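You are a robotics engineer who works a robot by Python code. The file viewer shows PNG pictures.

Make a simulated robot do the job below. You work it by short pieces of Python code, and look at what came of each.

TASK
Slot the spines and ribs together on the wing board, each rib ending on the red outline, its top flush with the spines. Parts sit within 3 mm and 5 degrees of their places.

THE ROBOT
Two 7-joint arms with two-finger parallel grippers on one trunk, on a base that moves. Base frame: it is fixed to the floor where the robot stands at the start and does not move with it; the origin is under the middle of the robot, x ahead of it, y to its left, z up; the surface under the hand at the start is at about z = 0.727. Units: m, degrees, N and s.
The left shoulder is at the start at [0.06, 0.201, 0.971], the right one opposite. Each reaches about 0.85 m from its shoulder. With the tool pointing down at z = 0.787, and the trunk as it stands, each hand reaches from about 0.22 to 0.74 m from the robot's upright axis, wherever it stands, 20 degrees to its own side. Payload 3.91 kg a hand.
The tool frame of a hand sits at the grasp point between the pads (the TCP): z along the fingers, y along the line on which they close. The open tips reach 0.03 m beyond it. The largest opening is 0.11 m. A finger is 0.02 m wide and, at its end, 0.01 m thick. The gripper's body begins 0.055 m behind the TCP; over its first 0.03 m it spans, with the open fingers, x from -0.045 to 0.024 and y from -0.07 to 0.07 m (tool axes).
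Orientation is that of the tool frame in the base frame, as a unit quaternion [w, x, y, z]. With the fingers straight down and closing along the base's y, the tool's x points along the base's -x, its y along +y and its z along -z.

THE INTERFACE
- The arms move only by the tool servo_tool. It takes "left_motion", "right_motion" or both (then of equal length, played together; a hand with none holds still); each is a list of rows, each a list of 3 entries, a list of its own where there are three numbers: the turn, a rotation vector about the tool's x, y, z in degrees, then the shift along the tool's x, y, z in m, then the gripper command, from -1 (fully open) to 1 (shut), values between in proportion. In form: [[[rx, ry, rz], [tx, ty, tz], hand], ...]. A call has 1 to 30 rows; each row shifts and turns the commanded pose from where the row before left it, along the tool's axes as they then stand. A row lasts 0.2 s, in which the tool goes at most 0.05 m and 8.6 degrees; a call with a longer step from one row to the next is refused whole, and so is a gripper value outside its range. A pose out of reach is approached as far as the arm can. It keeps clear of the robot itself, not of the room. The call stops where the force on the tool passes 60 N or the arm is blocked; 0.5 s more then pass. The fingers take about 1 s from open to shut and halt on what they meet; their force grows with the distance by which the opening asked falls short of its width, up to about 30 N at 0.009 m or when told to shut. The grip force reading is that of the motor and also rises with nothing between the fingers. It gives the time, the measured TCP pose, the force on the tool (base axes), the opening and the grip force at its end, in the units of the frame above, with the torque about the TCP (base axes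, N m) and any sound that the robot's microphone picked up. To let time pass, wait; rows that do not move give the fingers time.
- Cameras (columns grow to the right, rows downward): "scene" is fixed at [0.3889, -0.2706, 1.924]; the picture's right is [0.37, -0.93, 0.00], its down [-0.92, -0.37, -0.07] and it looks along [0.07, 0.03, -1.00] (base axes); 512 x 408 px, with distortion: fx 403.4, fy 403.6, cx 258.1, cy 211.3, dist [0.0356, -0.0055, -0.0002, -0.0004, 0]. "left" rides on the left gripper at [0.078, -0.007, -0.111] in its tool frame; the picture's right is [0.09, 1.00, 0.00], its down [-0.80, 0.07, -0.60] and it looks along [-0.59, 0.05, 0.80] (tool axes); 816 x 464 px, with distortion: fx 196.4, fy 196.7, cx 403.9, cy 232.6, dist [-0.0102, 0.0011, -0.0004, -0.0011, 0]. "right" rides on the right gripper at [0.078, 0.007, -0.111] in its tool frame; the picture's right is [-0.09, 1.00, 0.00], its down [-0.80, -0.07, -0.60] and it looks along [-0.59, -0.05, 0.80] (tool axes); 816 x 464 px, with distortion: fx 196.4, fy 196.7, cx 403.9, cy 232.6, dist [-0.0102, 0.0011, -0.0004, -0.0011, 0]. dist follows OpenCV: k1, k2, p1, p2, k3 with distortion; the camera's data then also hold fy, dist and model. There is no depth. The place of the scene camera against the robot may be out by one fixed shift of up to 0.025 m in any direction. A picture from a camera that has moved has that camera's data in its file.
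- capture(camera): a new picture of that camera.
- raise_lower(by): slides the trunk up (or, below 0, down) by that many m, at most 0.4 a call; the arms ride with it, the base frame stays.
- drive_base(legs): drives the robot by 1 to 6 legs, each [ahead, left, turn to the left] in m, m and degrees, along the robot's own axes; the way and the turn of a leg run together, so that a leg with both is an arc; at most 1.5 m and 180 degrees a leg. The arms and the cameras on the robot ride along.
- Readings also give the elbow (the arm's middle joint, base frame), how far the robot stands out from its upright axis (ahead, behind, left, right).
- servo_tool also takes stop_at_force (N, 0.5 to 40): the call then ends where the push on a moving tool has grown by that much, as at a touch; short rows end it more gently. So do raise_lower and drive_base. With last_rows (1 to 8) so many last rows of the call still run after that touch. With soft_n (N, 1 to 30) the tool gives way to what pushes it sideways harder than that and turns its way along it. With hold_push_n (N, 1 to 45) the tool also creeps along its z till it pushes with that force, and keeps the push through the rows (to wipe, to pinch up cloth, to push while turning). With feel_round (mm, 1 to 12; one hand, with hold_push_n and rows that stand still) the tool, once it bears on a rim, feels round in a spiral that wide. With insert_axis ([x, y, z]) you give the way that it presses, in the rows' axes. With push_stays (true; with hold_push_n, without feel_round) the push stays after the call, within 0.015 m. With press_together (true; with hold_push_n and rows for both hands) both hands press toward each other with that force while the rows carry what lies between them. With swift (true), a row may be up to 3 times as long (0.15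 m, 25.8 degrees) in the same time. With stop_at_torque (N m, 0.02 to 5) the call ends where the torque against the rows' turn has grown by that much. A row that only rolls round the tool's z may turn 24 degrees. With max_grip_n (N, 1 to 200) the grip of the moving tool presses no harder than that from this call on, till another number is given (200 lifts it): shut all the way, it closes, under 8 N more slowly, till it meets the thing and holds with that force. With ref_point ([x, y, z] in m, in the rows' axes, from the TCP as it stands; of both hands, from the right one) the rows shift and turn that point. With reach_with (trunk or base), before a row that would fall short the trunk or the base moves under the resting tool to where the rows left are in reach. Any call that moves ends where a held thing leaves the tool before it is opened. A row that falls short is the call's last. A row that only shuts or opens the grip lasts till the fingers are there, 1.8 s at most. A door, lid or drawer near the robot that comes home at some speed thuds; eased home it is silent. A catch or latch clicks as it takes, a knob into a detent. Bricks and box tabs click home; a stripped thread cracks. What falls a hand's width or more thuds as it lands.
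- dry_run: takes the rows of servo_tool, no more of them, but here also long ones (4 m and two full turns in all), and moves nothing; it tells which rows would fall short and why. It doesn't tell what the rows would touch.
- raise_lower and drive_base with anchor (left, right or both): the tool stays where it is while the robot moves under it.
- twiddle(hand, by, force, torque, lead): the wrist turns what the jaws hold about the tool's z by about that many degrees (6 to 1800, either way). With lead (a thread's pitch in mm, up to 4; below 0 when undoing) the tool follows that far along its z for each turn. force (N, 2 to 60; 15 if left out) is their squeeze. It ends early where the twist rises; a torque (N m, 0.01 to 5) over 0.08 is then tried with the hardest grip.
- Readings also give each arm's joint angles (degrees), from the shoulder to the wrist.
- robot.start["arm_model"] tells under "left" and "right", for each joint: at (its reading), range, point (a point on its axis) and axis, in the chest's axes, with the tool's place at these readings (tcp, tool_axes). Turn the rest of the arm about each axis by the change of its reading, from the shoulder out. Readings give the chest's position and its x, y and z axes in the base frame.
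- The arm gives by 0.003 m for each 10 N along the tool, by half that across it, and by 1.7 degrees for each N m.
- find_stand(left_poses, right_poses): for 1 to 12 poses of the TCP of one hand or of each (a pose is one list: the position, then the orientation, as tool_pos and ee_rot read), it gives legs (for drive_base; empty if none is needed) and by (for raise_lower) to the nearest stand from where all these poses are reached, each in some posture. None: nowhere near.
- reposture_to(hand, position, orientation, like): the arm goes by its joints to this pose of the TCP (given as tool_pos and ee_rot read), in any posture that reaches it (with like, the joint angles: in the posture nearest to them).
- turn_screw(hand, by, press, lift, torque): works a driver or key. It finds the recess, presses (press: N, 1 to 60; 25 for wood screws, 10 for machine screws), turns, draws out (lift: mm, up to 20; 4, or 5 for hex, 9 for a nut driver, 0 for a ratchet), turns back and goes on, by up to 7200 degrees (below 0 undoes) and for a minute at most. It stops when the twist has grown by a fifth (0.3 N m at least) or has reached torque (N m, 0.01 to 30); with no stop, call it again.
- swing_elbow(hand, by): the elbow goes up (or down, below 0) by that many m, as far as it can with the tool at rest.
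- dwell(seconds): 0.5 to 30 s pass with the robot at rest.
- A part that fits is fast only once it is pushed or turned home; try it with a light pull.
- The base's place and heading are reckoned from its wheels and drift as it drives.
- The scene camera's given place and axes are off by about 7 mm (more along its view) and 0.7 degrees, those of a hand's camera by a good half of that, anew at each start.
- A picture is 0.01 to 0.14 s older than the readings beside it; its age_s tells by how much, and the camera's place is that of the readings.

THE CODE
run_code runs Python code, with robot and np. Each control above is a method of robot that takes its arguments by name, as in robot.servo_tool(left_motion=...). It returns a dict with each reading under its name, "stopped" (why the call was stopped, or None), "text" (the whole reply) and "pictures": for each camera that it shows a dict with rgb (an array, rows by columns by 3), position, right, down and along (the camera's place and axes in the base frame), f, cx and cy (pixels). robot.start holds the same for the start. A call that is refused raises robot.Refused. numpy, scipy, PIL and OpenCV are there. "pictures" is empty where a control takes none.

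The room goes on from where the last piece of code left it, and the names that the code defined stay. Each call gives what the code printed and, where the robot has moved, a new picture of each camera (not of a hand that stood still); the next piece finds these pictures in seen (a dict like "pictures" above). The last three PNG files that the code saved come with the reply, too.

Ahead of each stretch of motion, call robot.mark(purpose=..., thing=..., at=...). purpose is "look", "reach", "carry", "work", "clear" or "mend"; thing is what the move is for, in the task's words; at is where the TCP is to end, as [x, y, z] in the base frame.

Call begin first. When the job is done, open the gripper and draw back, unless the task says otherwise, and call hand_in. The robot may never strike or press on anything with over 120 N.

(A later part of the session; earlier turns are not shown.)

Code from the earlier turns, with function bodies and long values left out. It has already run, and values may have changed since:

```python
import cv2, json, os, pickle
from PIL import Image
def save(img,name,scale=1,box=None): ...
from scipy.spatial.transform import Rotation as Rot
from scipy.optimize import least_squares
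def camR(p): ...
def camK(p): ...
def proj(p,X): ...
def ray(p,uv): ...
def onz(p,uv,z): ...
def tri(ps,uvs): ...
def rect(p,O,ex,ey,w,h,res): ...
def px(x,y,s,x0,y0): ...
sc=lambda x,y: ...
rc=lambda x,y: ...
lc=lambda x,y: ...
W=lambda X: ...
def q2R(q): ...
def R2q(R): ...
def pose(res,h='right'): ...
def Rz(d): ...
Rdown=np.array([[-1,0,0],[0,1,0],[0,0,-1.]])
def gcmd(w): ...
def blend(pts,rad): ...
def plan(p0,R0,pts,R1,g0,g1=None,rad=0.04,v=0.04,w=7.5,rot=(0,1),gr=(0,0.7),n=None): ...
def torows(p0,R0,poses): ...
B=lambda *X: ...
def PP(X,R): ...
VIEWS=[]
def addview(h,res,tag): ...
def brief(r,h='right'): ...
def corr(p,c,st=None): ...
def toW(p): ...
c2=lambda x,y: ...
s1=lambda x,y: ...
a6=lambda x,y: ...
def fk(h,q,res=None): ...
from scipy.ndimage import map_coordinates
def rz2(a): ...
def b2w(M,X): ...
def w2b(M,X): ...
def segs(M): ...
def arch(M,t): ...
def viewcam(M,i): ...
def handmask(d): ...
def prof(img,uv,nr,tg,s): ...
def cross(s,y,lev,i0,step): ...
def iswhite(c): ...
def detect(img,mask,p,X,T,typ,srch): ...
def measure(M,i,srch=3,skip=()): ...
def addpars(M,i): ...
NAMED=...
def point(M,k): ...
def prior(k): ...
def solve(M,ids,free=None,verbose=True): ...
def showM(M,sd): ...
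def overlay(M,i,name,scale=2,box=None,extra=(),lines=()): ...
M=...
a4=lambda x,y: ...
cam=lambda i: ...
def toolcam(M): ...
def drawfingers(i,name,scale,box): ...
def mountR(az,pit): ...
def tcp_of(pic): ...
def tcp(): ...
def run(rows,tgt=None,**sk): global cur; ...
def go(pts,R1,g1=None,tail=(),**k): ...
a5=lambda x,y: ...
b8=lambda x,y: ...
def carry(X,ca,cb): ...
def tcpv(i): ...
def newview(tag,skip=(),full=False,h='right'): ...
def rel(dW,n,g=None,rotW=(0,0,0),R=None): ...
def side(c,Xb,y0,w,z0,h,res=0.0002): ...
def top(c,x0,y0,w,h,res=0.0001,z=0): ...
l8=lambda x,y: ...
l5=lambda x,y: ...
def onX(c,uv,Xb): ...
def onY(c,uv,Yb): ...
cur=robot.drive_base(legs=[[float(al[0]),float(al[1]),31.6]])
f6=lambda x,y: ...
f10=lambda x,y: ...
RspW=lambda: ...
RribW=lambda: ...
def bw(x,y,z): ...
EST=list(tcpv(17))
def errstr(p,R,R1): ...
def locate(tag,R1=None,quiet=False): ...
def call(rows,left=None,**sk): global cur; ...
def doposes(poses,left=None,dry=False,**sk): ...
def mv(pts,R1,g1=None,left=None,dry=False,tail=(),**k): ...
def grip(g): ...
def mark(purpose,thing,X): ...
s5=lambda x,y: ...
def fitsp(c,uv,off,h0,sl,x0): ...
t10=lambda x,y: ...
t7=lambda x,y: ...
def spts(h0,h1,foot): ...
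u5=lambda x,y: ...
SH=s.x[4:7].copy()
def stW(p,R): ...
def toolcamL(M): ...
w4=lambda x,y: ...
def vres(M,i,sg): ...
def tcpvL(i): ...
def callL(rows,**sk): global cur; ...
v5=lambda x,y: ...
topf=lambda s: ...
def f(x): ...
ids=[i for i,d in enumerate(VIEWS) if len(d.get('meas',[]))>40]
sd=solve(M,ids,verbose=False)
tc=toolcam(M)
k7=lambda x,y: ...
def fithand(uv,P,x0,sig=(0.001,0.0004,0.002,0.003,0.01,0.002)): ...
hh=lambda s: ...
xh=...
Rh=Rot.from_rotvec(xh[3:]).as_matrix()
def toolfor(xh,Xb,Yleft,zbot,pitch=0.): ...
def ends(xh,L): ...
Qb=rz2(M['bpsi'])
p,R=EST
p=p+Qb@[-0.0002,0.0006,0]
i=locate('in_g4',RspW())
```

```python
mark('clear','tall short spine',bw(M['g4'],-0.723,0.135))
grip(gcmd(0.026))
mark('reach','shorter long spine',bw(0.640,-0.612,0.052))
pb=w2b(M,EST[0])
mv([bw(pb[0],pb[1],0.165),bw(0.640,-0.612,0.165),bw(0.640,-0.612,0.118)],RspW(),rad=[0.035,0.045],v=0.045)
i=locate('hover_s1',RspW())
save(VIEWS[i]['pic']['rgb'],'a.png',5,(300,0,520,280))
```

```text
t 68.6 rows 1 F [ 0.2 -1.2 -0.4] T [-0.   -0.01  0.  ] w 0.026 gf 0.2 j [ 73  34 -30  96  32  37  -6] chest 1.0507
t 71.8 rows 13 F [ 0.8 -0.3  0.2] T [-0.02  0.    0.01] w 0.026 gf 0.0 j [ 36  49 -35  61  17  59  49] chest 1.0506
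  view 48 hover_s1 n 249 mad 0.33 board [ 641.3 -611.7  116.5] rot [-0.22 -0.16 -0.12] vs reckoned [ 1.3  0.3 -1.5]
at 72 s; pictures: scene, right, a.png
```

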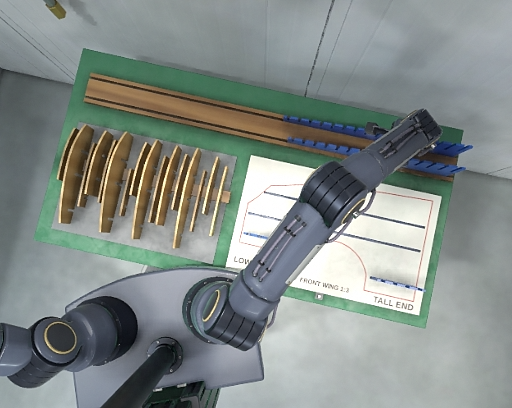

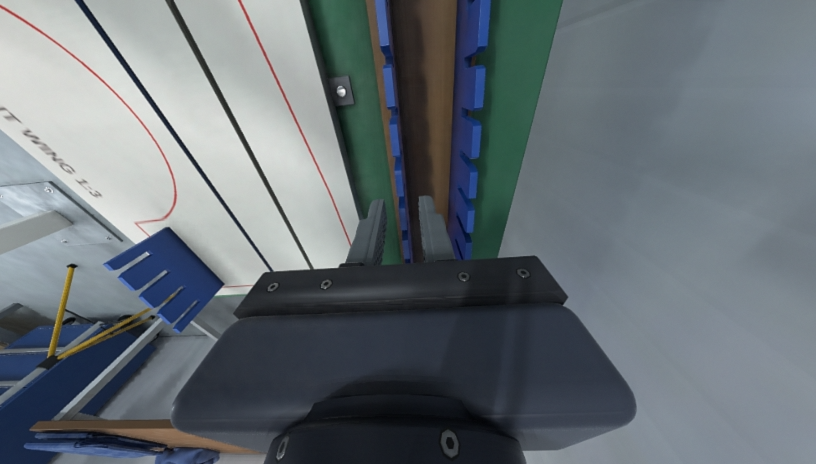

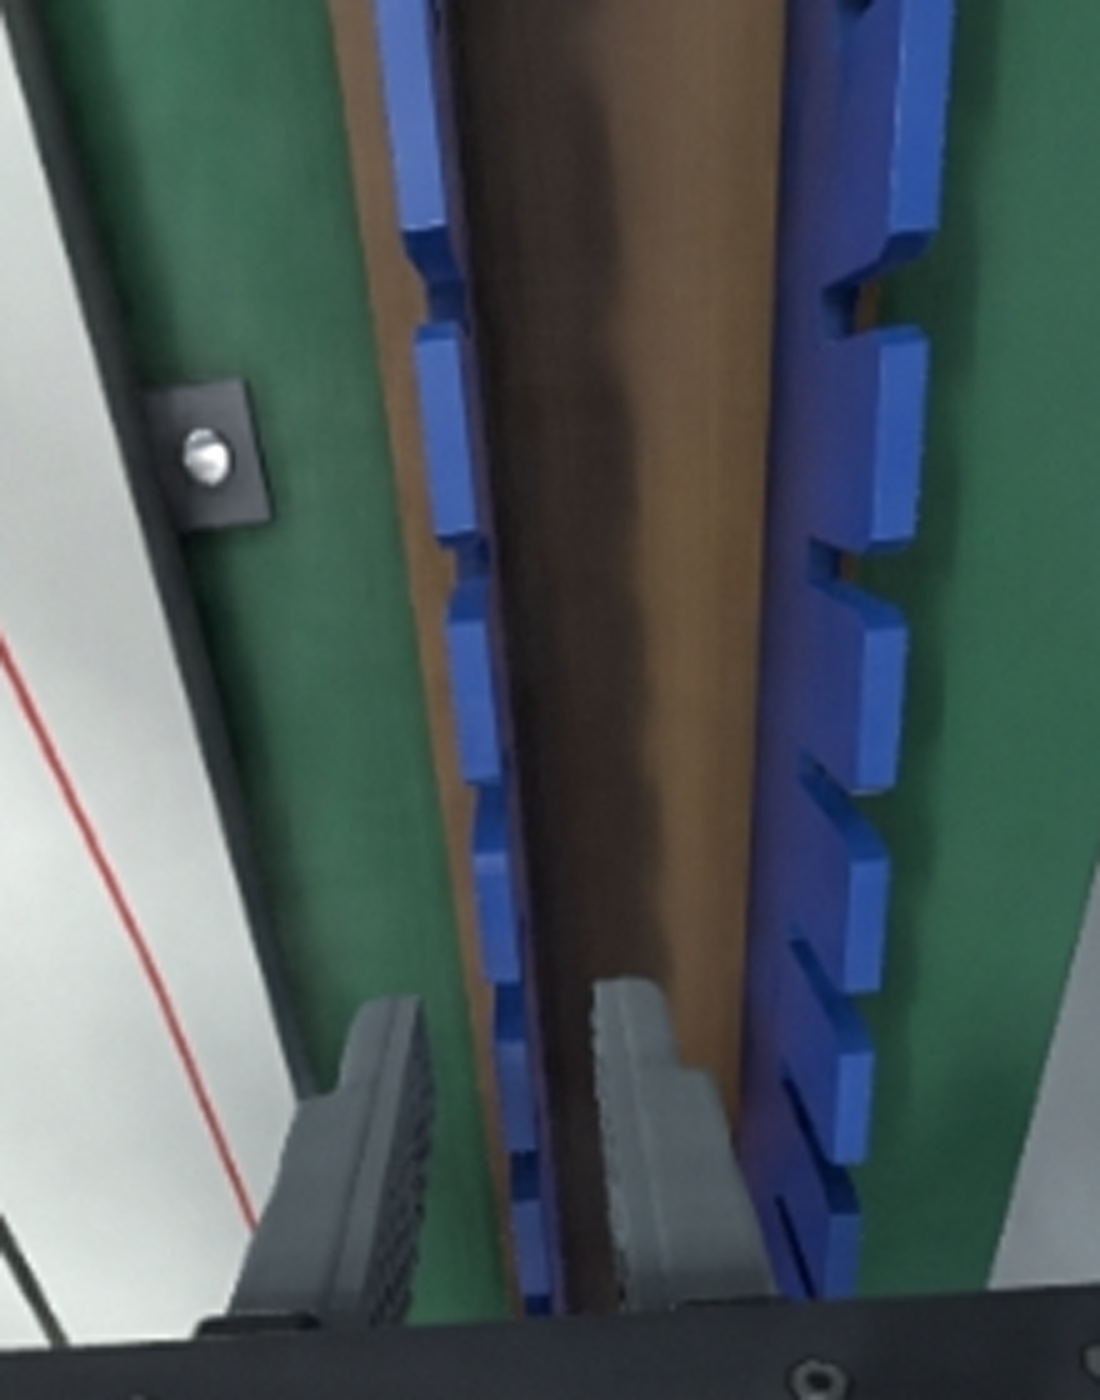

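```python
src2=r'''
from matplotlib.path import Path as _P
'''
def inpoly(poly,q):
    x,y=q[:,0][:,None],q[:,1][:,None]; a,b=poly,np.roll(poly,-1,0)
    c=((a[:,1]>y)!=(b[:,1]>y))&(x<(b[:,0]-a[:,0])*(y-a[:,1])/(b[:,1]-a[:,1]+1e-15)+a[:,0])
    return c.sum(1)%2==1
def spineprof(n,h0,sl,c=0.0062,ch=0.005,sw=0.0036,foot=0.010):
    """h above the board level; counter-clockwise"""
    L=0.029+0.032*(n-1); t=lambda s:h0+sl*s; P=[(0,-foot),(L,-foot),(L,t(L))]
    for k in range(n-1,-1,-1):
        m=0.0145+0.032*k; f=t(m)/2
        P+=[(m+c,t(m+c)),(m+sw,t(m)-ch),(m+sw,f),(m-sw,f),(m-sw,t(m)-ch),(m-c,t(m-c))]
    return np.array(P+[(0,t(0))])
ASP=np.array([[0,-1,0],[1,0,0],[0,0,1.]]).T; ARIB=np.eye(3)
def plate(prof,o,rv,A,cls): return dict(prof=prof,o=np.array(o,float),R=Rot.from_rotvec(rv).as_matrix()@A,cls=cls)
TH=0.003
def ppts(pl,idx):
    """idx rows: vertex i, fraction along the edge, n in -1..1"""
    P=pl['prof']; i=idx[:,0].astype(int); q=P[i]+(P[(i+1)%len(P)]-P[i])*idx[:,1:2]
    return np.stack([q[:,0],idx[:,2]*TH,q[:,1]],1)@pl['R'].T+pl['o']
def blocked(C,X,pls,eps=0.0008):
    out=np.zeros(len(X),bool); D=X-C; L=np.linalg.norm(D,axis=1)
    for pl in pls:
        c=(C-pl['o'])@pl['R']; d=D@pl['R']; dn=np.where(np.abs(d[:,1])<1e-9,1e-9,d[:,1])
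        t1=(-TH*.9-c[1])/dn; t2=(TH*.9-c[1])/dn; ta=np.maximum(np.minimum(t1,t2),0.2); tb=np.minimum(np.maximum(t1,t2),1-eps/L)
        ok=np.where((ta<tb)&~out)[0]
        if not len(ok): continue
        K=int(np.clip(((tb-ta)*L)[ok].max()/0.003,3,40))
        for u in np.linspace(0,1,K):
            t=ta[ok]+(tb-ta)[ok]*u; q=c+d[ok]*t[:,None]; out[ok]|=inpoly(pl['prof'],q[:,[0,2]])
    return out
def bcam(c):
    q=dict(c); q['position']=w2b(M,c['position']); q['right'],q['down'],q['along']=camR(c)@rz2(M['bpsi']); return q
def pedges(pl,c,others=(),step=3.0,zmin=None,crease=True):
    P=pl['prof']; N=len(P); C=(c['position']-pl['o'])@pl['R']; E=np.roll(P,-1,0)-P; Ln=np.linalg.norm(E,axis=1); nrm=np.stack([E[:,1],-E[:,0]],1)/Ln[:,None]
    front=((C[[0,2]]-P)*nrm).sum(1)>0; rows=[]
    for i in range(N):
        for n in(-1,1):
            ff=n*C[1]>TH
            if not(ff or front[i]) or (ff and front[i] and not crease): continue
            ab=ppts(pl,np.array([[i,0,n],[i,1,n]]))
            if ((ab-c['position'])@c['along']).min()<0.03: continue
            uv=proj(c,ab); l=np.linalg.norm(uv[1]-uv[0]); k=int(min(l/step,120))
            if l<2.5: continue
            for u in (np.arange(max(k,1))+.5)/max(k,1):
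                if min(u,1-u)*l>1.2: rows.append((i,u,n,0,ff and front[i]))
        if (front[i] or front[i-1]) and nrm[i]@nrm[i-1]<0.9 and (crease or front[i]!=front[i-1]):
            for n in(-.35,.35): rows.append((i,0,n,1,front[i] and front[i-1]))
    if not rows: return np.zeros((0,5)),None,None,None
    idx=np.array(rows,float); X=ppts(pl,idx); d=idx.copy(); d[idx[:,3]==0,1]+=1e-3; d[idx[:,3]==1,2]+=1e-2
    uv=proj(c,X); tg=proj(c,ppts(pl,d))-uv; tg/=np.linalg.norm(tg,axis=1)[:,None]+1e-12
    H,Wd=c['rgb'].shape[:2]; ok=(uv[:,0]>6)&(uv[:,0]<Wd-7)&(uv[:,1]>6)&(uv[:,1]<H-7)&((X-c['position'])@c['along']>0.03)
    if zmin is not None: ok&=X[:,2]>zmin
    idx,X,uv,tg=idx[ok],X[ok],uv[ok],tg[ok]
    ok=~blocked(c['position'],X,[pl]+list(others)); return idx[ok],X[ok],uv[ok],tg[ok]
def isblue(c): return c[2]>1.25*c[0] and c[2]>1.12*c[1] and c[2]>30
def iswood(c): return c[0]>1.22*c[2] and c[0]>=c[1] and c[0]>25
def pmeasure(pl,c,mask,others=(),srch=2.5,zmin=None,crease=True,step=3.0,gmin=14):
    idx,X,uv,tg=pedges(pl,c,others,step,zmin,crease)
    if not len(idx): return idx,np.zeros((0,2)),np.zeros((0,2))
    img=c['rgb'].astype(np.float32); test={'blue':isblue,'wood':iswood}[pl['cls']]
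    nr=np.stack([-tg[:,1],tg[:,0]],1); s=np.arange(-srch-1.5,srch+1.51,.25)
    Pp=uv[:,None,None]+s[None,:,None,None]*nr[:,None,None]+np.array([-.7,0,.7])[None,None,:,None]*tg[:,None,None]
    col=np.stack([map_coordinates(img[...,k],[Pp[...,1],Pp[...,0]],order=1,mode='nearest').mean(2) for k in range(3)],-1)
    mk=map_coordinates(mask,[Pp[:,:,1,1],Pp[:,:,1,0]],order=0,mode='nearest').min(1)>0
    g=np.linalg.norm(col[:,4:]-col[:,:-4],axis=2); sg=s[2:-2]; keep=[];U=[]
    for j in np.where(mk)[0]:
        gj=g[j]; pk=[k for k in range(4,len(gj)-4) if gj[k]>=gj[k-1] and gj[k]>gj[k+1] and gj[k]>gmin]
        best=None
        for k in pk:
            a,b=col[j,k+2-5],col[j,k+2+5]; ta,tb=test(a),test(b)
            if not((ta and tb) if idx[j,4] else (ta or tb)): continue
            sc_=gj[k]**.5*np.exp(-.5*(sg[k]/(srch*.7))**2)*(1.5 if ta!=tb else 1)
            if best is None or sc_>best[0]: best=(sc_,k,a,b)
        if best is None: continue
        _,k,a,b=best; al=(col[j,k-3:k+8]-a)@(b-a)/((b-a)@(b-a)); o=cross(s[k-3:k+8],al,.5,0,1)
        if o is not None: keep.append(j);U.append(uv[j]+o*nr[j])
    return idx[keep],np.array(U).reshape(-1,2),nr[keep]
def pfit(make,x0,sig,cams,masks,others=(),srchs=(4,2.5,1.5),zmin=None,crease=True,verbose=True,step=3.0):
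    x=np.array(x0,float); x0=x.copy(); sig=np.array(sig,float)
    for sr in srchs:
        ms=[pmeasure(make(x),c,m,others,sr,zmin,crease,step) for c,m in zip(cams,masks)]
        def f(x):
            pl=make(x); return np.concatenate([((proj(c,ppts(pl,m[0]))-m[1])*m[2]).sum(1)/0.4 for c,m in zip(cams,ms) if len(m[0])]+[np.zeros(0)])
        for it in range(6):
            r=f(x); J=np.stack([(f(x+e*1e-6)-r)/1e-6 for e in np.eye(len(x))],1); w=1/(1+(r/(sr*0.8))**2)
            H=J.T@(J*w[:,None])+np.diag(1/sig**2); x=x-np.linalg.solve(H,J.T@(w*r)+(x-x0)/sig**2)
    r=f(x); sd=np.sqrt(np.diag(np.linalg.inv(H)))
    if verbose: print('fit',(x*1e3).round(1),'sd',(sd*1e3).round(1),'n',[len(m[0]) for m in ms],'mad px %.2f'%(np.median(np.abs(r))*.6 if len(r) else 0))
    return x,sd,ms
def pdraw(c,pls,box,scale,ms=None,gain=1.2,zmin=None):
    x0,y0,x1,y1=box; a=cv2.resize(np.ascontiguousarray(c['rgb'][y0:y1,x0:x1]),None,fx=scale,fy=scale,interpolation=cv2.INTER_CUBIC); a=np.clip(a*float(gain),0,255).astype(np.uint8)
    T=lambda uv:tuple(np.round(((np.array(uv)-[x0,y0]+.5)*scale-.5)*16).astype(int).tolist())
    for pl in pls:
        idx,X,uv,tg=pedges(pl,c,[q for q in pls if q is not pl],1.5,zmin)
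        if len(idx):
            for q in uv: cv2.circle(a,T(q),14,(255,0,255),-1,cv2.LINE_AA,4)
    if ms is not None:
        for q in ms[1]: cv2.circle(a,T(q),20,(0,255,0),-1,cv2.LINE_AA,4)
    return a
def show(name,*ims):
    h=max(i.shape[0] for i in ims); Image.fromarray(np.hstack([np.pad(i,((0,h-i.shape[0]),(0,0),(0,0))) for i in ims])).save(name)
cb=lambda i:bcam(cam(i)); hm=lambda i:handmask(VIEWS[i])
mk1=lambda x:plate(spineprof(15,x[6],x[7],x[8],x[9]),x[:3],x[3:6],ASP,'blue')
mk2=lambda x:plate(spineprof(16,x[6],x[7],x[8],x[9]),x[:3],x[3:6],ASP,'blue')
x1=[0.6395,-0.3419,-0.0065,0,0,0,0.0415,0.140,0.0062,0.005]; x2=[0.7020,-0.3161,-0.0065,0,0,0,0.037,0.148,0.0062,0.005]
sg=[.003,.003,.001,.0005,.02,.003,.003,.02,.001,.002]; vs=[8,14,36,45,48]
x1,_,m1=pfit(mk1,x1,sg,[cb(i) for i in vs],[hm(i) for i in vs],[mk2(x2)],zmin=-0.003)
x2,_,m2=pfit(mk2,x2,sg,[cb(i) for i in vs],[hm(i) for i in vs],[mk1(x1)],zmin=-0.003)
show('a.png',pdraw(cb(48),[mk1(x1),mk2(x2)],(360,0,510,270),5,m1[-1],zmin=-0.003),pdraw(cb(14),[mk1(x1),mk2(x2)],(590,100,780,370),5,m1[1],zmin=-0.003))
```

```text
fit [ 640.2 -341.4   -7.    -0.1    0.6   -1.9   40.4  150.6    5.3    4.3] sd [0.1 0.  0.2 0.4 1.8 0.3 0.2 0.5 0.  0.3] n [365, 289, 72, 207, 205] mad px 0.32
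fit [ 700.2 -315.5   -7.6    0.2    0.3   -0.3   37.3  154.3    5.5    5. ] sd [0.1 0.  0.2 0.5 2.3 0.4 0.2 0.5 0.  0.2] n [454, 434, 135, 0, 174] mad px 0.25
at 72 s; pictures: a.png
```

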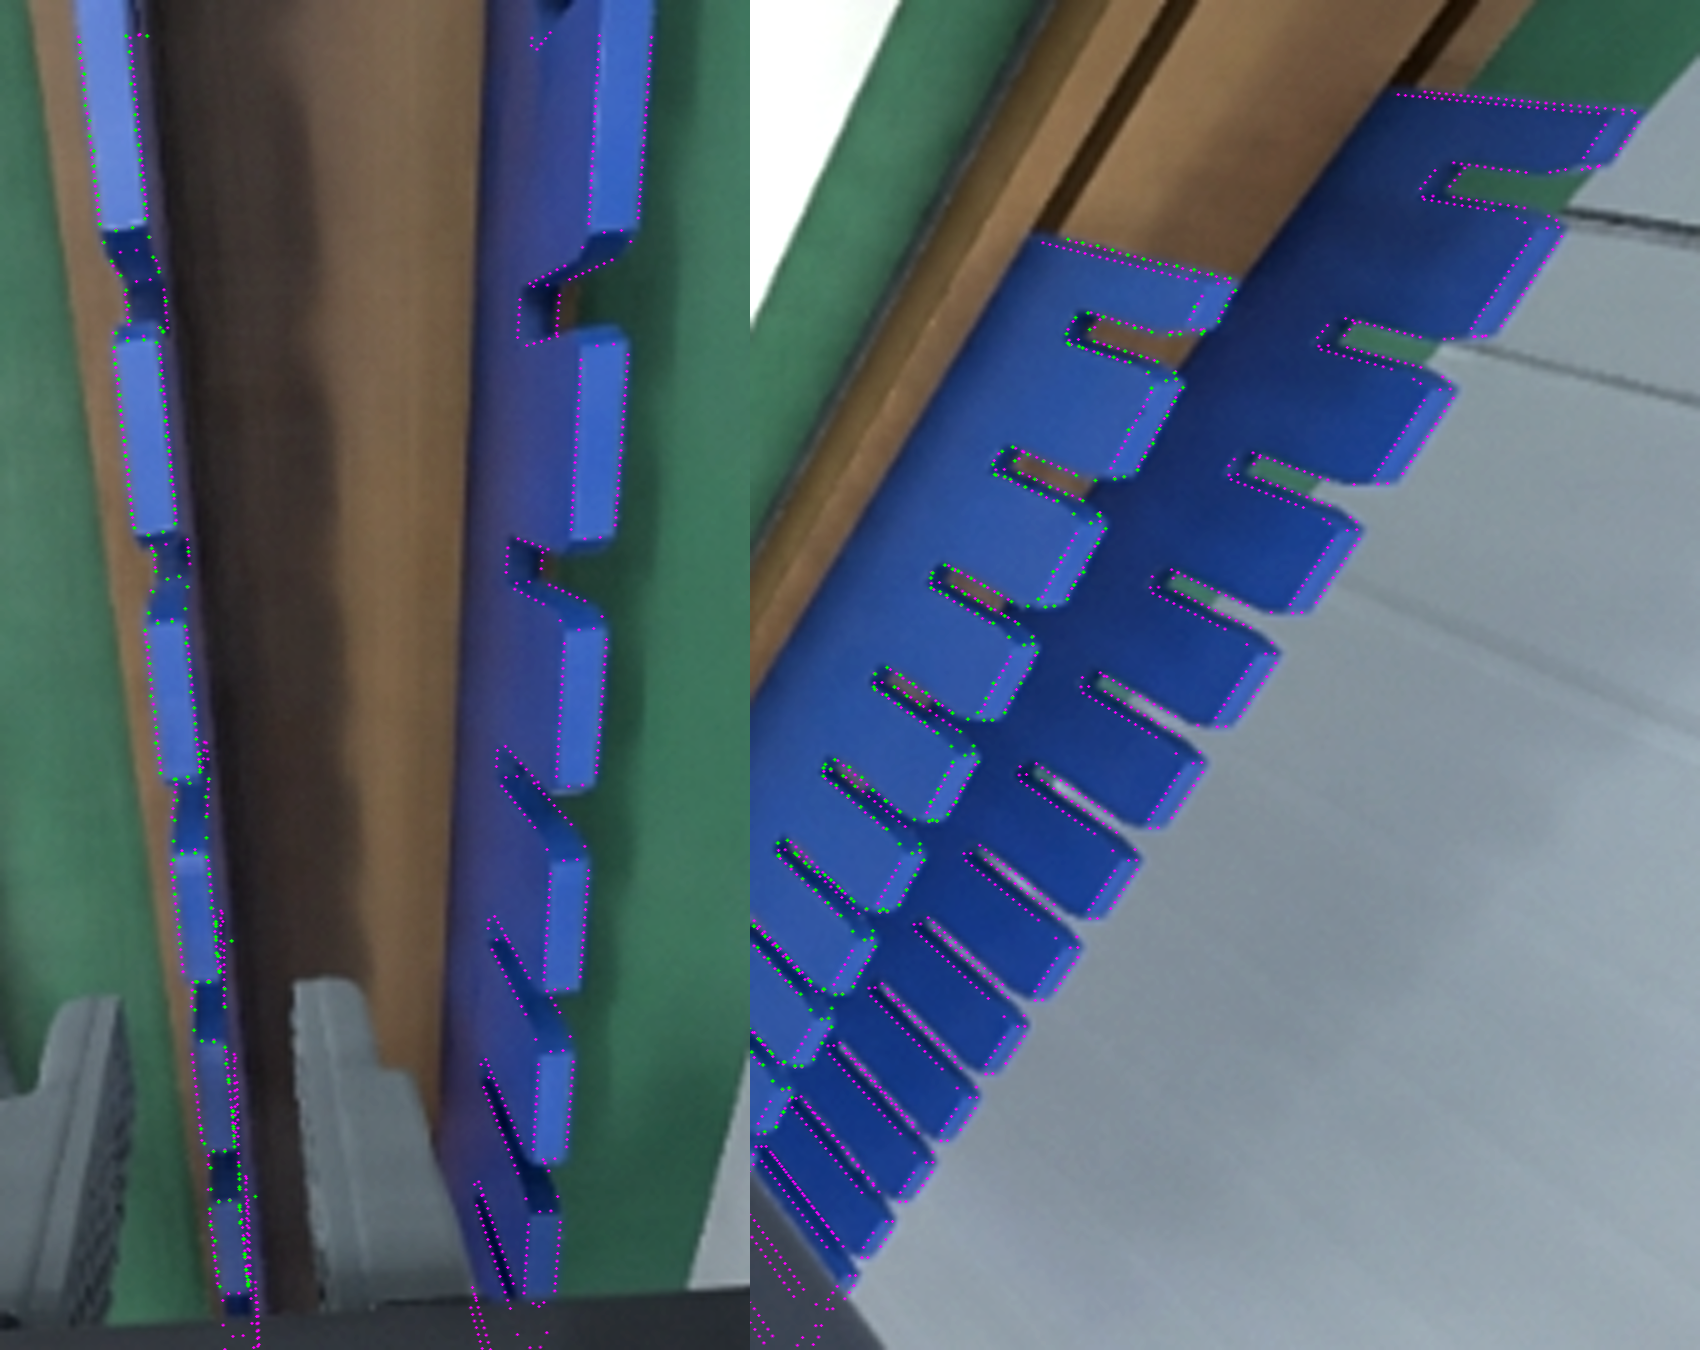

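```python
SP={1:(15,x1[6],x1[7]),2:(16,x2[6],x2[7]),3:(4,0.0325,0.137),4:(4,SH[0]-0.010,(SH[1]-SH[0])/0.125)}
PROF={k:spineprof(*v,c=0.0054,ch=0.0047) for k,v in SP.items()}
def graspat(pl,s,h):
    return b2w(M,pl['o']+pl['R']@[s,0,h]),rz2(M['bpsi'])@pl['R']@np.diag([-1,1,-1.])
def tcam(i):
    t=toolcam(M); t['rgb']=VIEWS[i]['pic']['rgb']; return t
AH=np.diag([-1,1,-1.])
def inhand(prof,cls,i,x0,sig=(.002,.0005,.002,.004,.01,.003),**k):
    mk=lambda x:plate(prof,x[:3]-Rot.from_rotvec(x[3:]).as_matrix()@AH@x0[6:9],x[3:],AH,cls)
    x,sd,ms=pfit(mk,x0[:6],sig,[tcam(i)],[hm(i)],**k); return mk(x),x,ms[0]
def held(pl,p=None,R=None):
    p,R=(EST if p is None else (p,R)); q=dict(pl); q['o']=w2b(M,p+R@pl['o']); q['R']=rz2(M['bpsi']).T@R@pl['R']; return q
def toolto(pl,o,Rb):
    R=rz2(M['bpsi'])@Rb@pl['R'].T; return b2w(M,o)-R@pl['o'],R
sg1,hg1=0.2705,0.061
p,R=graspat(mk1(x1),sg1,hg1); print(errstr(p,R,RspW()))
mv([p],R,gcmd(0.02),v=0.02,tail=[1])
ig=locate('grip_s1',R)
H1,xh1,ms=inhand(PROF[1],'blue',ig,np.array([0,0,0,0,0,0,sg1,0,hg1]))
mark('carry','shorter long spine',bw(M['g1'],M['g1L']-0.0006-sg1,hg1))
mv([EST[0]+[0,0,0.016]],EST[1],v=0.005,stop_at_force=10)
i=locate('lift_s1',R)
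H1,xh1,ms=inhand(PROF[1],'blue',i,np.array([0,0,0,0,0,0,sg1,0,hg1]))
show('a.png',pdraw(tcam(i),[H1],(340,0,460,270),5,ms))
```

```text
board [ 639.7 -611.9   54. ] rot [-0.    0.03 -0.11]
t 73.8 rows 6 F [0.9 0.6 0.6] T [-0.04 -0.1   0.05] w 0.0062 gf 30.0 j [ 40  55 -32  60  19  54  48] chest 1.0506
  view 49 grip_s1 n 243 mad 0.35 board [ 639.6 -612.9   54.1] rot [0.28 0.02 0.06] vs reckoned [-0.1 -0.9  0.1]
fit [ 0.2 -0.5  1.5  2.2 -3.   1.3] sd [0.1 0.1 0.5 0.9 3.5 0.8] n [169] mad px 0.41
t 75.3 rows 5 F [ 0.9  0.9 -1.2] T [-0.02 -0.01 -0.01] w 0.0062 gf 30.1 j [ 39  54 -33  60  18  55  48] chest 1.0506
  view 50 lift_s1 n 245 mad 0.33 board [ 638.9 -612.3   70.4] rot [0.25 0.12 0.03] vs reckoned [-0.7  0.6  0.3]
fit [ 0.2 -0.3  0.4  0.4 -1.4  0.4] sd [0.  0.1 0.4 1.2 3.4 0.9] n [158] mad px 0.48
at 75 s; pictures: scene, right, a.png
```

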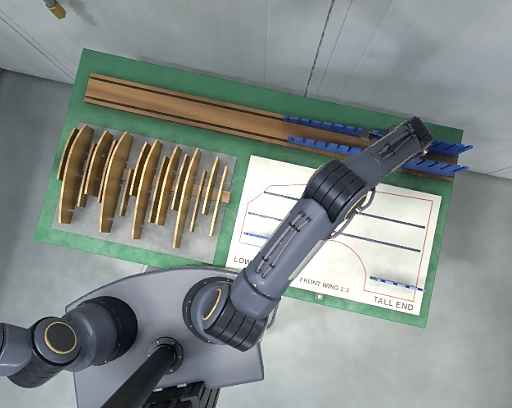

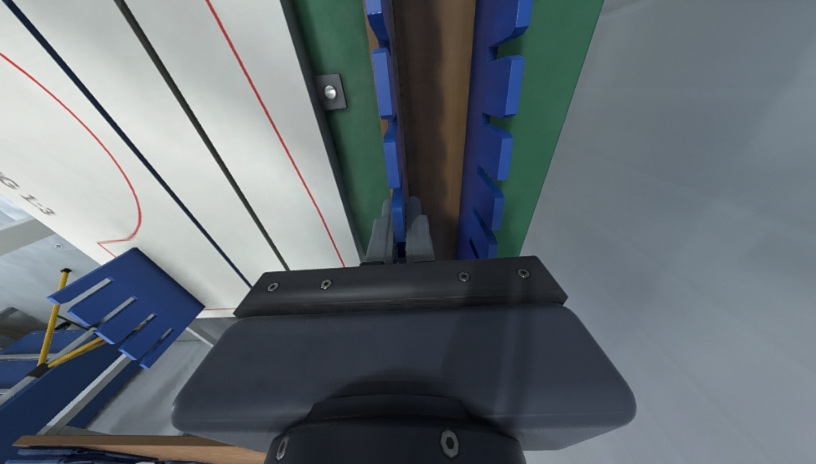

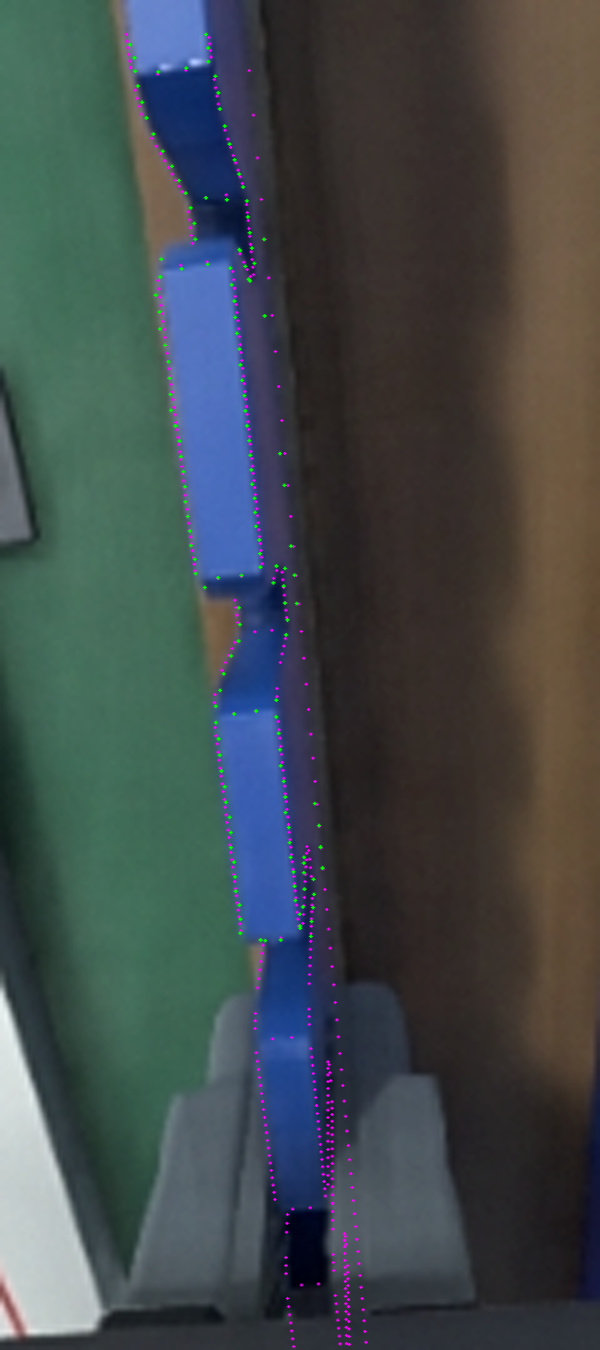

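```python
M['g1L']=-0.7855+0.4782; M['g2L']=-0.7855+0.5102
Y1=M['g1L']-0.0006
p,R=toolto(H1,[M['g1'],Y1,0.010+0.008],ASP); pb=w2b(M,EST[0]); pt=w2b(M,p)
mv([bw(pb[0],pb[1],0.108),bw(pt[0],pt[1],0.108),p],R,rad=[0.028,0.025],v=0.018)
SKIP={'g3','g4','g1'}
i=locate('hover_g1',R)
H1b,xh1b,ms=inhand(PROF[1],'blue',i,np.r_[xh1,sg1,0,hg1])
def foot(pl,L):
    q=held(pl); return ((np.array([[0,0,-.01],[L/2,0,-.01],[L,0,-.01]])@q['R'].T+q['o'])*1e3).round(1).tolist()
print(foot(H1b,0.477),M['g1'],Y1)
show('a.png',pdraw(tcam(i),[H1b],(340,0,460,270),5,ms),pdraw(tcam(i),[],(340,0,460,270),5))
```

```text
t 78.5 rows 14 F [ 0.6 -0.1 -2.3] T [-0.01 -0.01 -0.04] w 0.0062 gf 29.8 j [ 38  34 -33 102  17  32  35] chest 1.0506
  view 51 hover_g1 n 226 mad 0.22 board [ 475.6 -577.8   79.8] rot [ 0.16  0.32 -0.08] vs reckoned [0.5 0.8 0.4]
fit [ 0.2 -0.3  1.2  4.9  9.8  2.2] sd [0.  0.1 0.4 0.9 4.2 0.9] n [160] mad px 0.25
[[475.5, -306.0, 11.3], [474.7, -544.5, 8.0], [474.0, -783.0, 4.6]] 0.47476513367270146 -0.30789999999999995
at 78 s; pictures: scene, right, a.png
```

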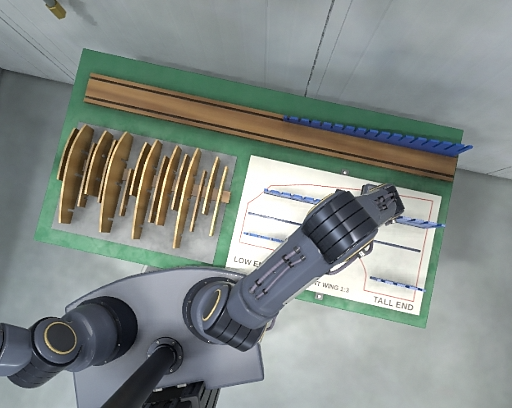

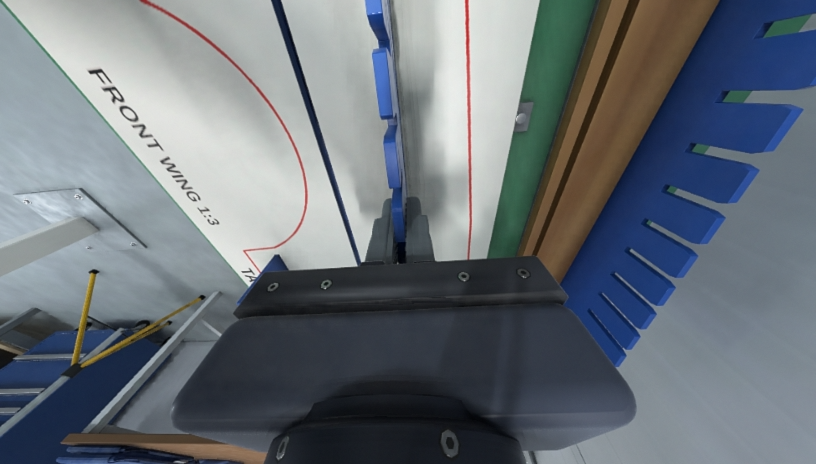

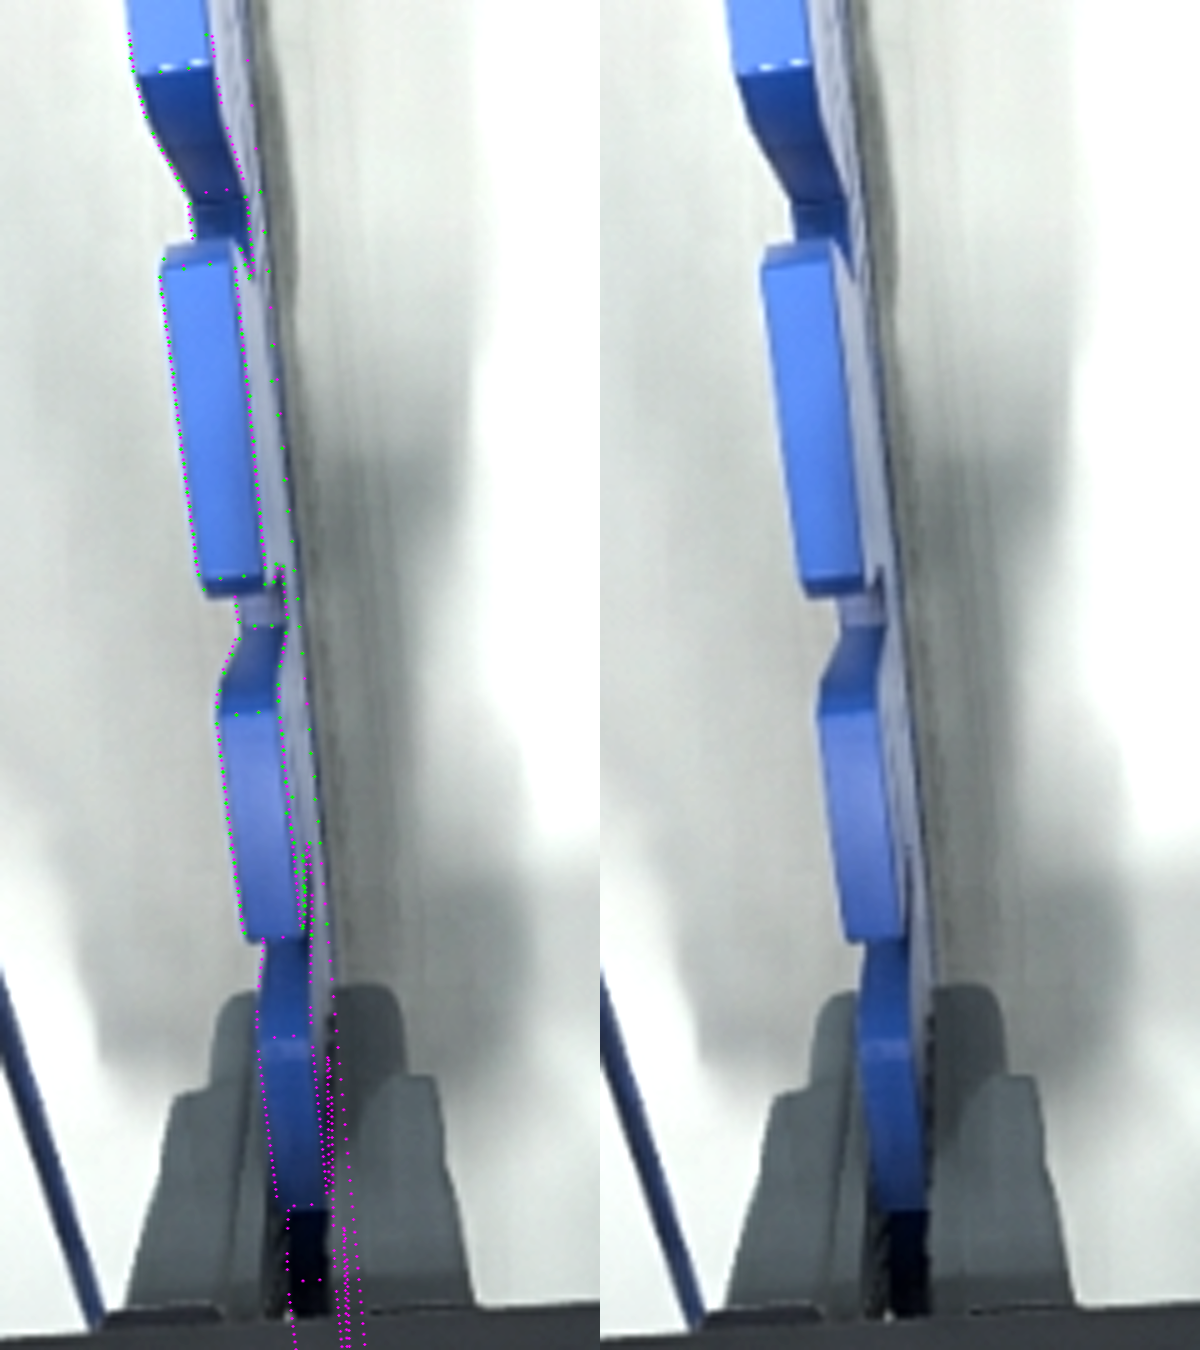

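```python
def fromgrip(pl,ig,s,h):
    p,R=tcpv(ig); Rl=R.T@rz2(M['bpsi'])@pl['R']; g=R.T@(b2w(M,pl['o']+pl['R']@[s,0,h])-p)
    return np.r_[g,Rot.from_matrix(Rl@AH.T).as_rotvec()]
def inhand2(prof,cls,views,x0,s,h,sig,**k):
    mk=lambda x:plate(prof,x[:3]-Rot.from_rotvec(x[3:]).as_matrix()@AH@[s,0,h],x[3:],AH,cls)
    x,sd,ms=pfit(mk,x0,sig,[tcam(i) for i in views],[hm(i) for i in views],**k); return mk(x),x,ms[-1]
ids=[i for i,d in enumerate(VIEWS) if len(d.get('meas',[]))>40]
_NAMED=dict(NAMED)
def resolve(verbose=False):
    ids=[i for i,d in enumerate(VIEWS) if len(d.get('meas',[]))>40]
    keys=[k for k in M if not(k[0]=='v' and k[1].isdigit() and int(k[1:].split('_')[0]) not in ids) and k not in('g1L','g2L','gR','g3R','g4L')]
    y0=M['oyr']+M['oyl']; sd=solve(M,ids,keys,verbose=verbose); dy=(M['oyr']+M['oyl']-y0)/2
    for k in('g1L','g2L','gR','g3R','g4L'): M[k]+=dy
    return sd
for i in(48,49,50,51):
    r=vres(M,i,segs(M)); k=VIEWS[i]['_k']; print(i,{a:round(float(np.mean(r[k==a]/VIEWS[i]['_w'][k==a])),2) for a in set(k)})
xg=fromgrip(mk1(x1),49,sg1,hg1); print(xg*1e3)
xg0=xg.copy(); xg0[[1,3,5]]=0
H1,xh1,ms=inhand2(PROF[1],'blue',[50,51],xg0,sg1,hg1,(.001,.0005,.001,.001,.0012,.001))
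print(foot(H1,0.477))
```

```text
48 {np.str_('oNR'): -0.03, np.str_('bN'): -0.34, np.str_('bF'): -0.02, np.str_('bR'): -0.24, np.str_('arch'): -0.19, np.str_('oR'): -0.06, np.str_('g1'): -0.08, np.str_('g2'): -0.04}
49 {np.str_('oNR'): -0.04, np.str_('bN'): -0.38, np.str_('bF'): -0.21, np.str_('bR'): 0.01, np.str_('arch'): -0.2, np.str_('oR'): 0.08, np.str_('g1'): -0.07, np.str_('g2'): -0.04}
50 {np.str_('oNR'): -0.1, np.str_('bN'): -0.41, np.str_('bF'): -0.14, np.str_('bR'): 0.05, np.str_('arch'): -0.21, np.str_('oR'): 0.01, np.str_('g1'): -0.07, np.str_('g2'): -0.06}
51 {np.str_('oNR'): 0.14, np.str_('bN'): -0.07, np.str_('bF'): 0.08, np.str_('arch'): -0.09, np.str_('g2'): -0.07}
[ 0.9431  0.1374  0.1372 -0.3479 -4.8209  1.0916]
fit [ 0.2 -0.2  0.2  1.7 -4.1  1. ] sd [0.  0.  0.2 0.6 1.1 0.5] n [155, 163] mad px 0.46
[[475.4, -307.0, 8.6], [474.9, -545.5, 8.6], [474.5, -784.0, 8.5]]
at 78 s; pictures: none, as the robot has not moved
```

```python
sd=resolve(); EST[:]=tcpv(51); print({k:round(M[k],4) for k in('bpsi','zb','g1','g2','g3','g4','g1L','g2L','gR','oyl','oyr')},toolcam(M)['position'])
H1,xh1,ms=inhand2(PROF[1],'blue',[50,51],xg0,sg1,hg1,(.001,.0005,.001,.001,.0012,.001))
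print(foot(H1,0.477)); Y1=M['g1L']-0.0006
p,R=toolto(H1,[M['g1'],Y1,0.010+0.0025],ASP)
mv([p],R,v=0.003)
i=locate('mouth_g1',R); print(foot(H1,0.477))
show('a.png',pdraw(tcam(i),[],(340,0,460,270),5))
```

```text
{'bpsi': np.float64(-0.0093), 'zb': np.float64(0.7249), 'g1': np.float64(0.4748), 'g2': np.float64(0.4049), 'g3': np.float64(0.3449), 'g4': np.float64(0.2998), 'g1L': np.float64(-0.3074), 'g2L': np.float64(-0.2754), 'gR': np.float64(-0.7856), 'oyl': np.float64(-0.2683), 'oyr': np.float64(-0.7927)} [ 0.0784  0.0092 -0.1097]
fit [ 0.2 -0.2  0.4  1.4 -4.4  1. ] sd [0.  0.  0.2 0.6 1.1 0.5] n [155, 163] mad px 0.47
[[475.4, -307.4, 8.8], [474.9, -545.9, 8.7], [474.3, -784.4, 8.7]]
t 79.5 rows 4 F [ 0.4  0.1 -1.2] T [ 0.02 -0.   -0.02] w 0.0062 gf 29.6 j [ 39  34 -32 102  18  30  34] chest 1.0506
  view 52 mouth_g1 n 226 mad 0.10 board [ 475.5 -578.8   73.4] rot [-0.33 -0.1   0.38] vs reckoned [ 0.4 -0.1 -0.5]
[[473.6, -308.5, 0.5], [475.1, -547.0, 1.8], [476.7, -785.5, 3.2]]
at 80 s; pictures: scene, right, a.png
```

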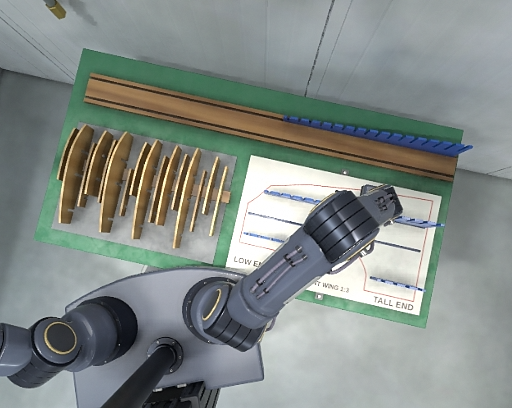

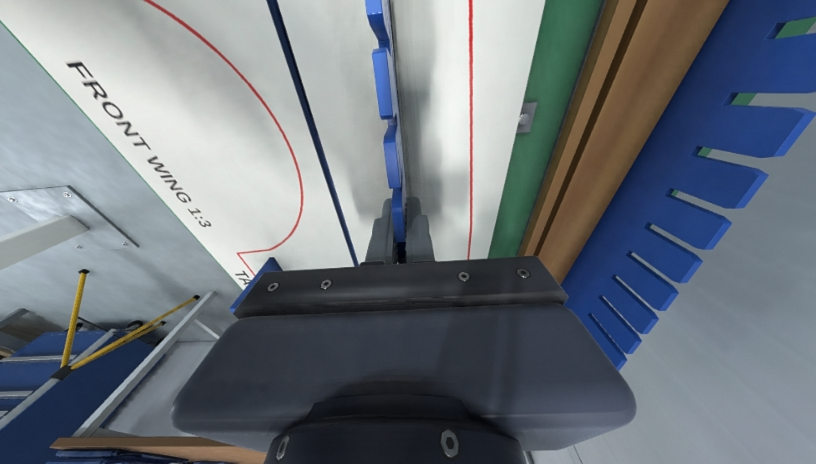

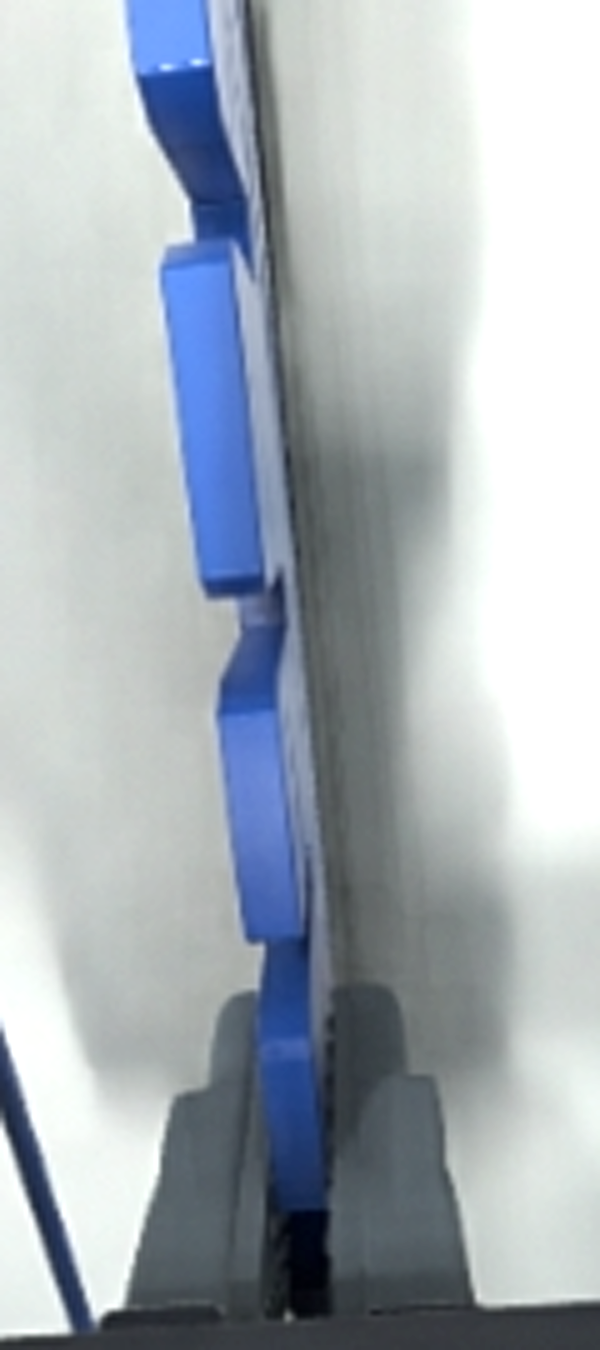

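```python
print(cur['right_joint angles'],VIEWS[51]['res']['right_joint angles'])
for j in(51,52):
    pr_,Rr=stW(*pose(VIEWS[j]['res'])); print('read',errstr(pr_,Rr,R)); print('img ',errstr(*tcpv(j),R)); print('fk  ',errstr(*stW(*fk('right',VIEWS[j]['res']['right_joint angles'],VIEWS[j]['res'])),R))
p,R=toolto(H1,[M['g1'],Y1,0.010+0.002],ASP)
doposes([(p,R,1)])
i=locate('mouth_g1',R); print(foot(H1,0.477),cur['right_joint angles'])
```

```text
[38.9, 34.2, -32.4, 102.1, 17.9, 30.5, 34.1] [37.9, 33.6, -33.4, 101.8, 17.3, 32.2, 35.3]
read board [ 474.5 -577.5   79.5] rot [ 0.01  0.3  -0.3 ]
img  board [ 475.5 -578.1   80.1] rot [ 0.01  0.37 -0.13]
fk   board [ 472.6 -578.9   80.8] rot [ 0.08  0.34 -0.14]
read board [ 476.3 -578.6   73.5] rot [-0.1  -0.09  0.35]
img  board [ 475.5 -578.8   73.4] rot [-0.33 -0.1   0.38]
fk   board [ 472.4 -579.4   74.2] rot [-0.26 -0.19  0.38]
t 80.1 rows 1 F [-0.3  0.1 -1.6] T [0.01 0.01 0.01] w 0.0062 gf 29.9 j [ 39  34 -32 102  18  31  34] chest 1.0506
  view 53 mouth_g1 n 224 mad 0.12 board [ 474.2 -579.1   73.8] rot [ 0.14  0.08 -0.12] vs reckoned [-0.9 -0.4  0.5]
[[474.4, -308.3, 3.1], [473.9, -546.8, 2.6], [473.4, -785.3, 2.0]] [39.2, 34.2, -32.3, 101.9, 18.2, 31.2, 34.2]
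at 80 s; pictures: scene
```

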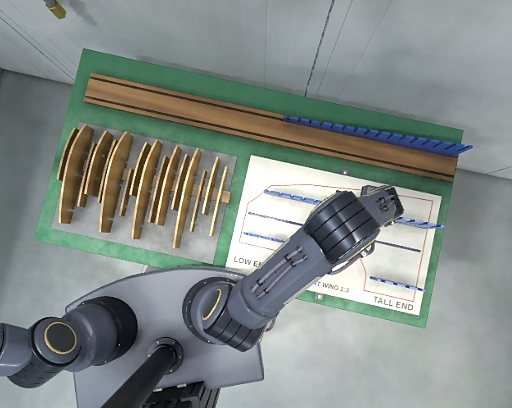

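```python
zs=(0.0015,0.0005,-0.001,-0.003,-0.005,-0.007,-0.009,-0.011,-0.013)
doposes([(*toolto(H1,[M['g1']-0.0001,Y1,0.010+z],ASP),1) for z in zs],stop_at_force=5)
i=locate('try_g1',R); print(foot(H1,0.477),cur['right_joint angles'])
show('a.png',pdraw(tcam(i),[],(340,0,460,270),5))
```

```text
t 82.8 rows 9 F [-0.2  1.2 -1.2] T [-0.05 -0.    0.03] w 0.0062 gf 30.6 j [ 40  36 -31 101  19  30  34] chest 1.0506
    ["stopped in row 9 (right hand): the force on the tool changed by as much as was asked; the commanded pose now lies on the row's line, as far along as t"]
  view 54 try_g1 n 227 mad 0.10 board [ 475.2 -578.4   61. ] rot [ 0.13  0.02 -0.09] vs reckoned [0.2 0.3 2.7]
[[475.3, -307.5, -9.7], [474.9, -546.0, -10.2], [474.6, -784.5, -10.8]] [40.3, 36.0, -31.2, 101.4, 19.1, 29.7, 33.6]
at 83 s; pictures: scene, right, a.png
```

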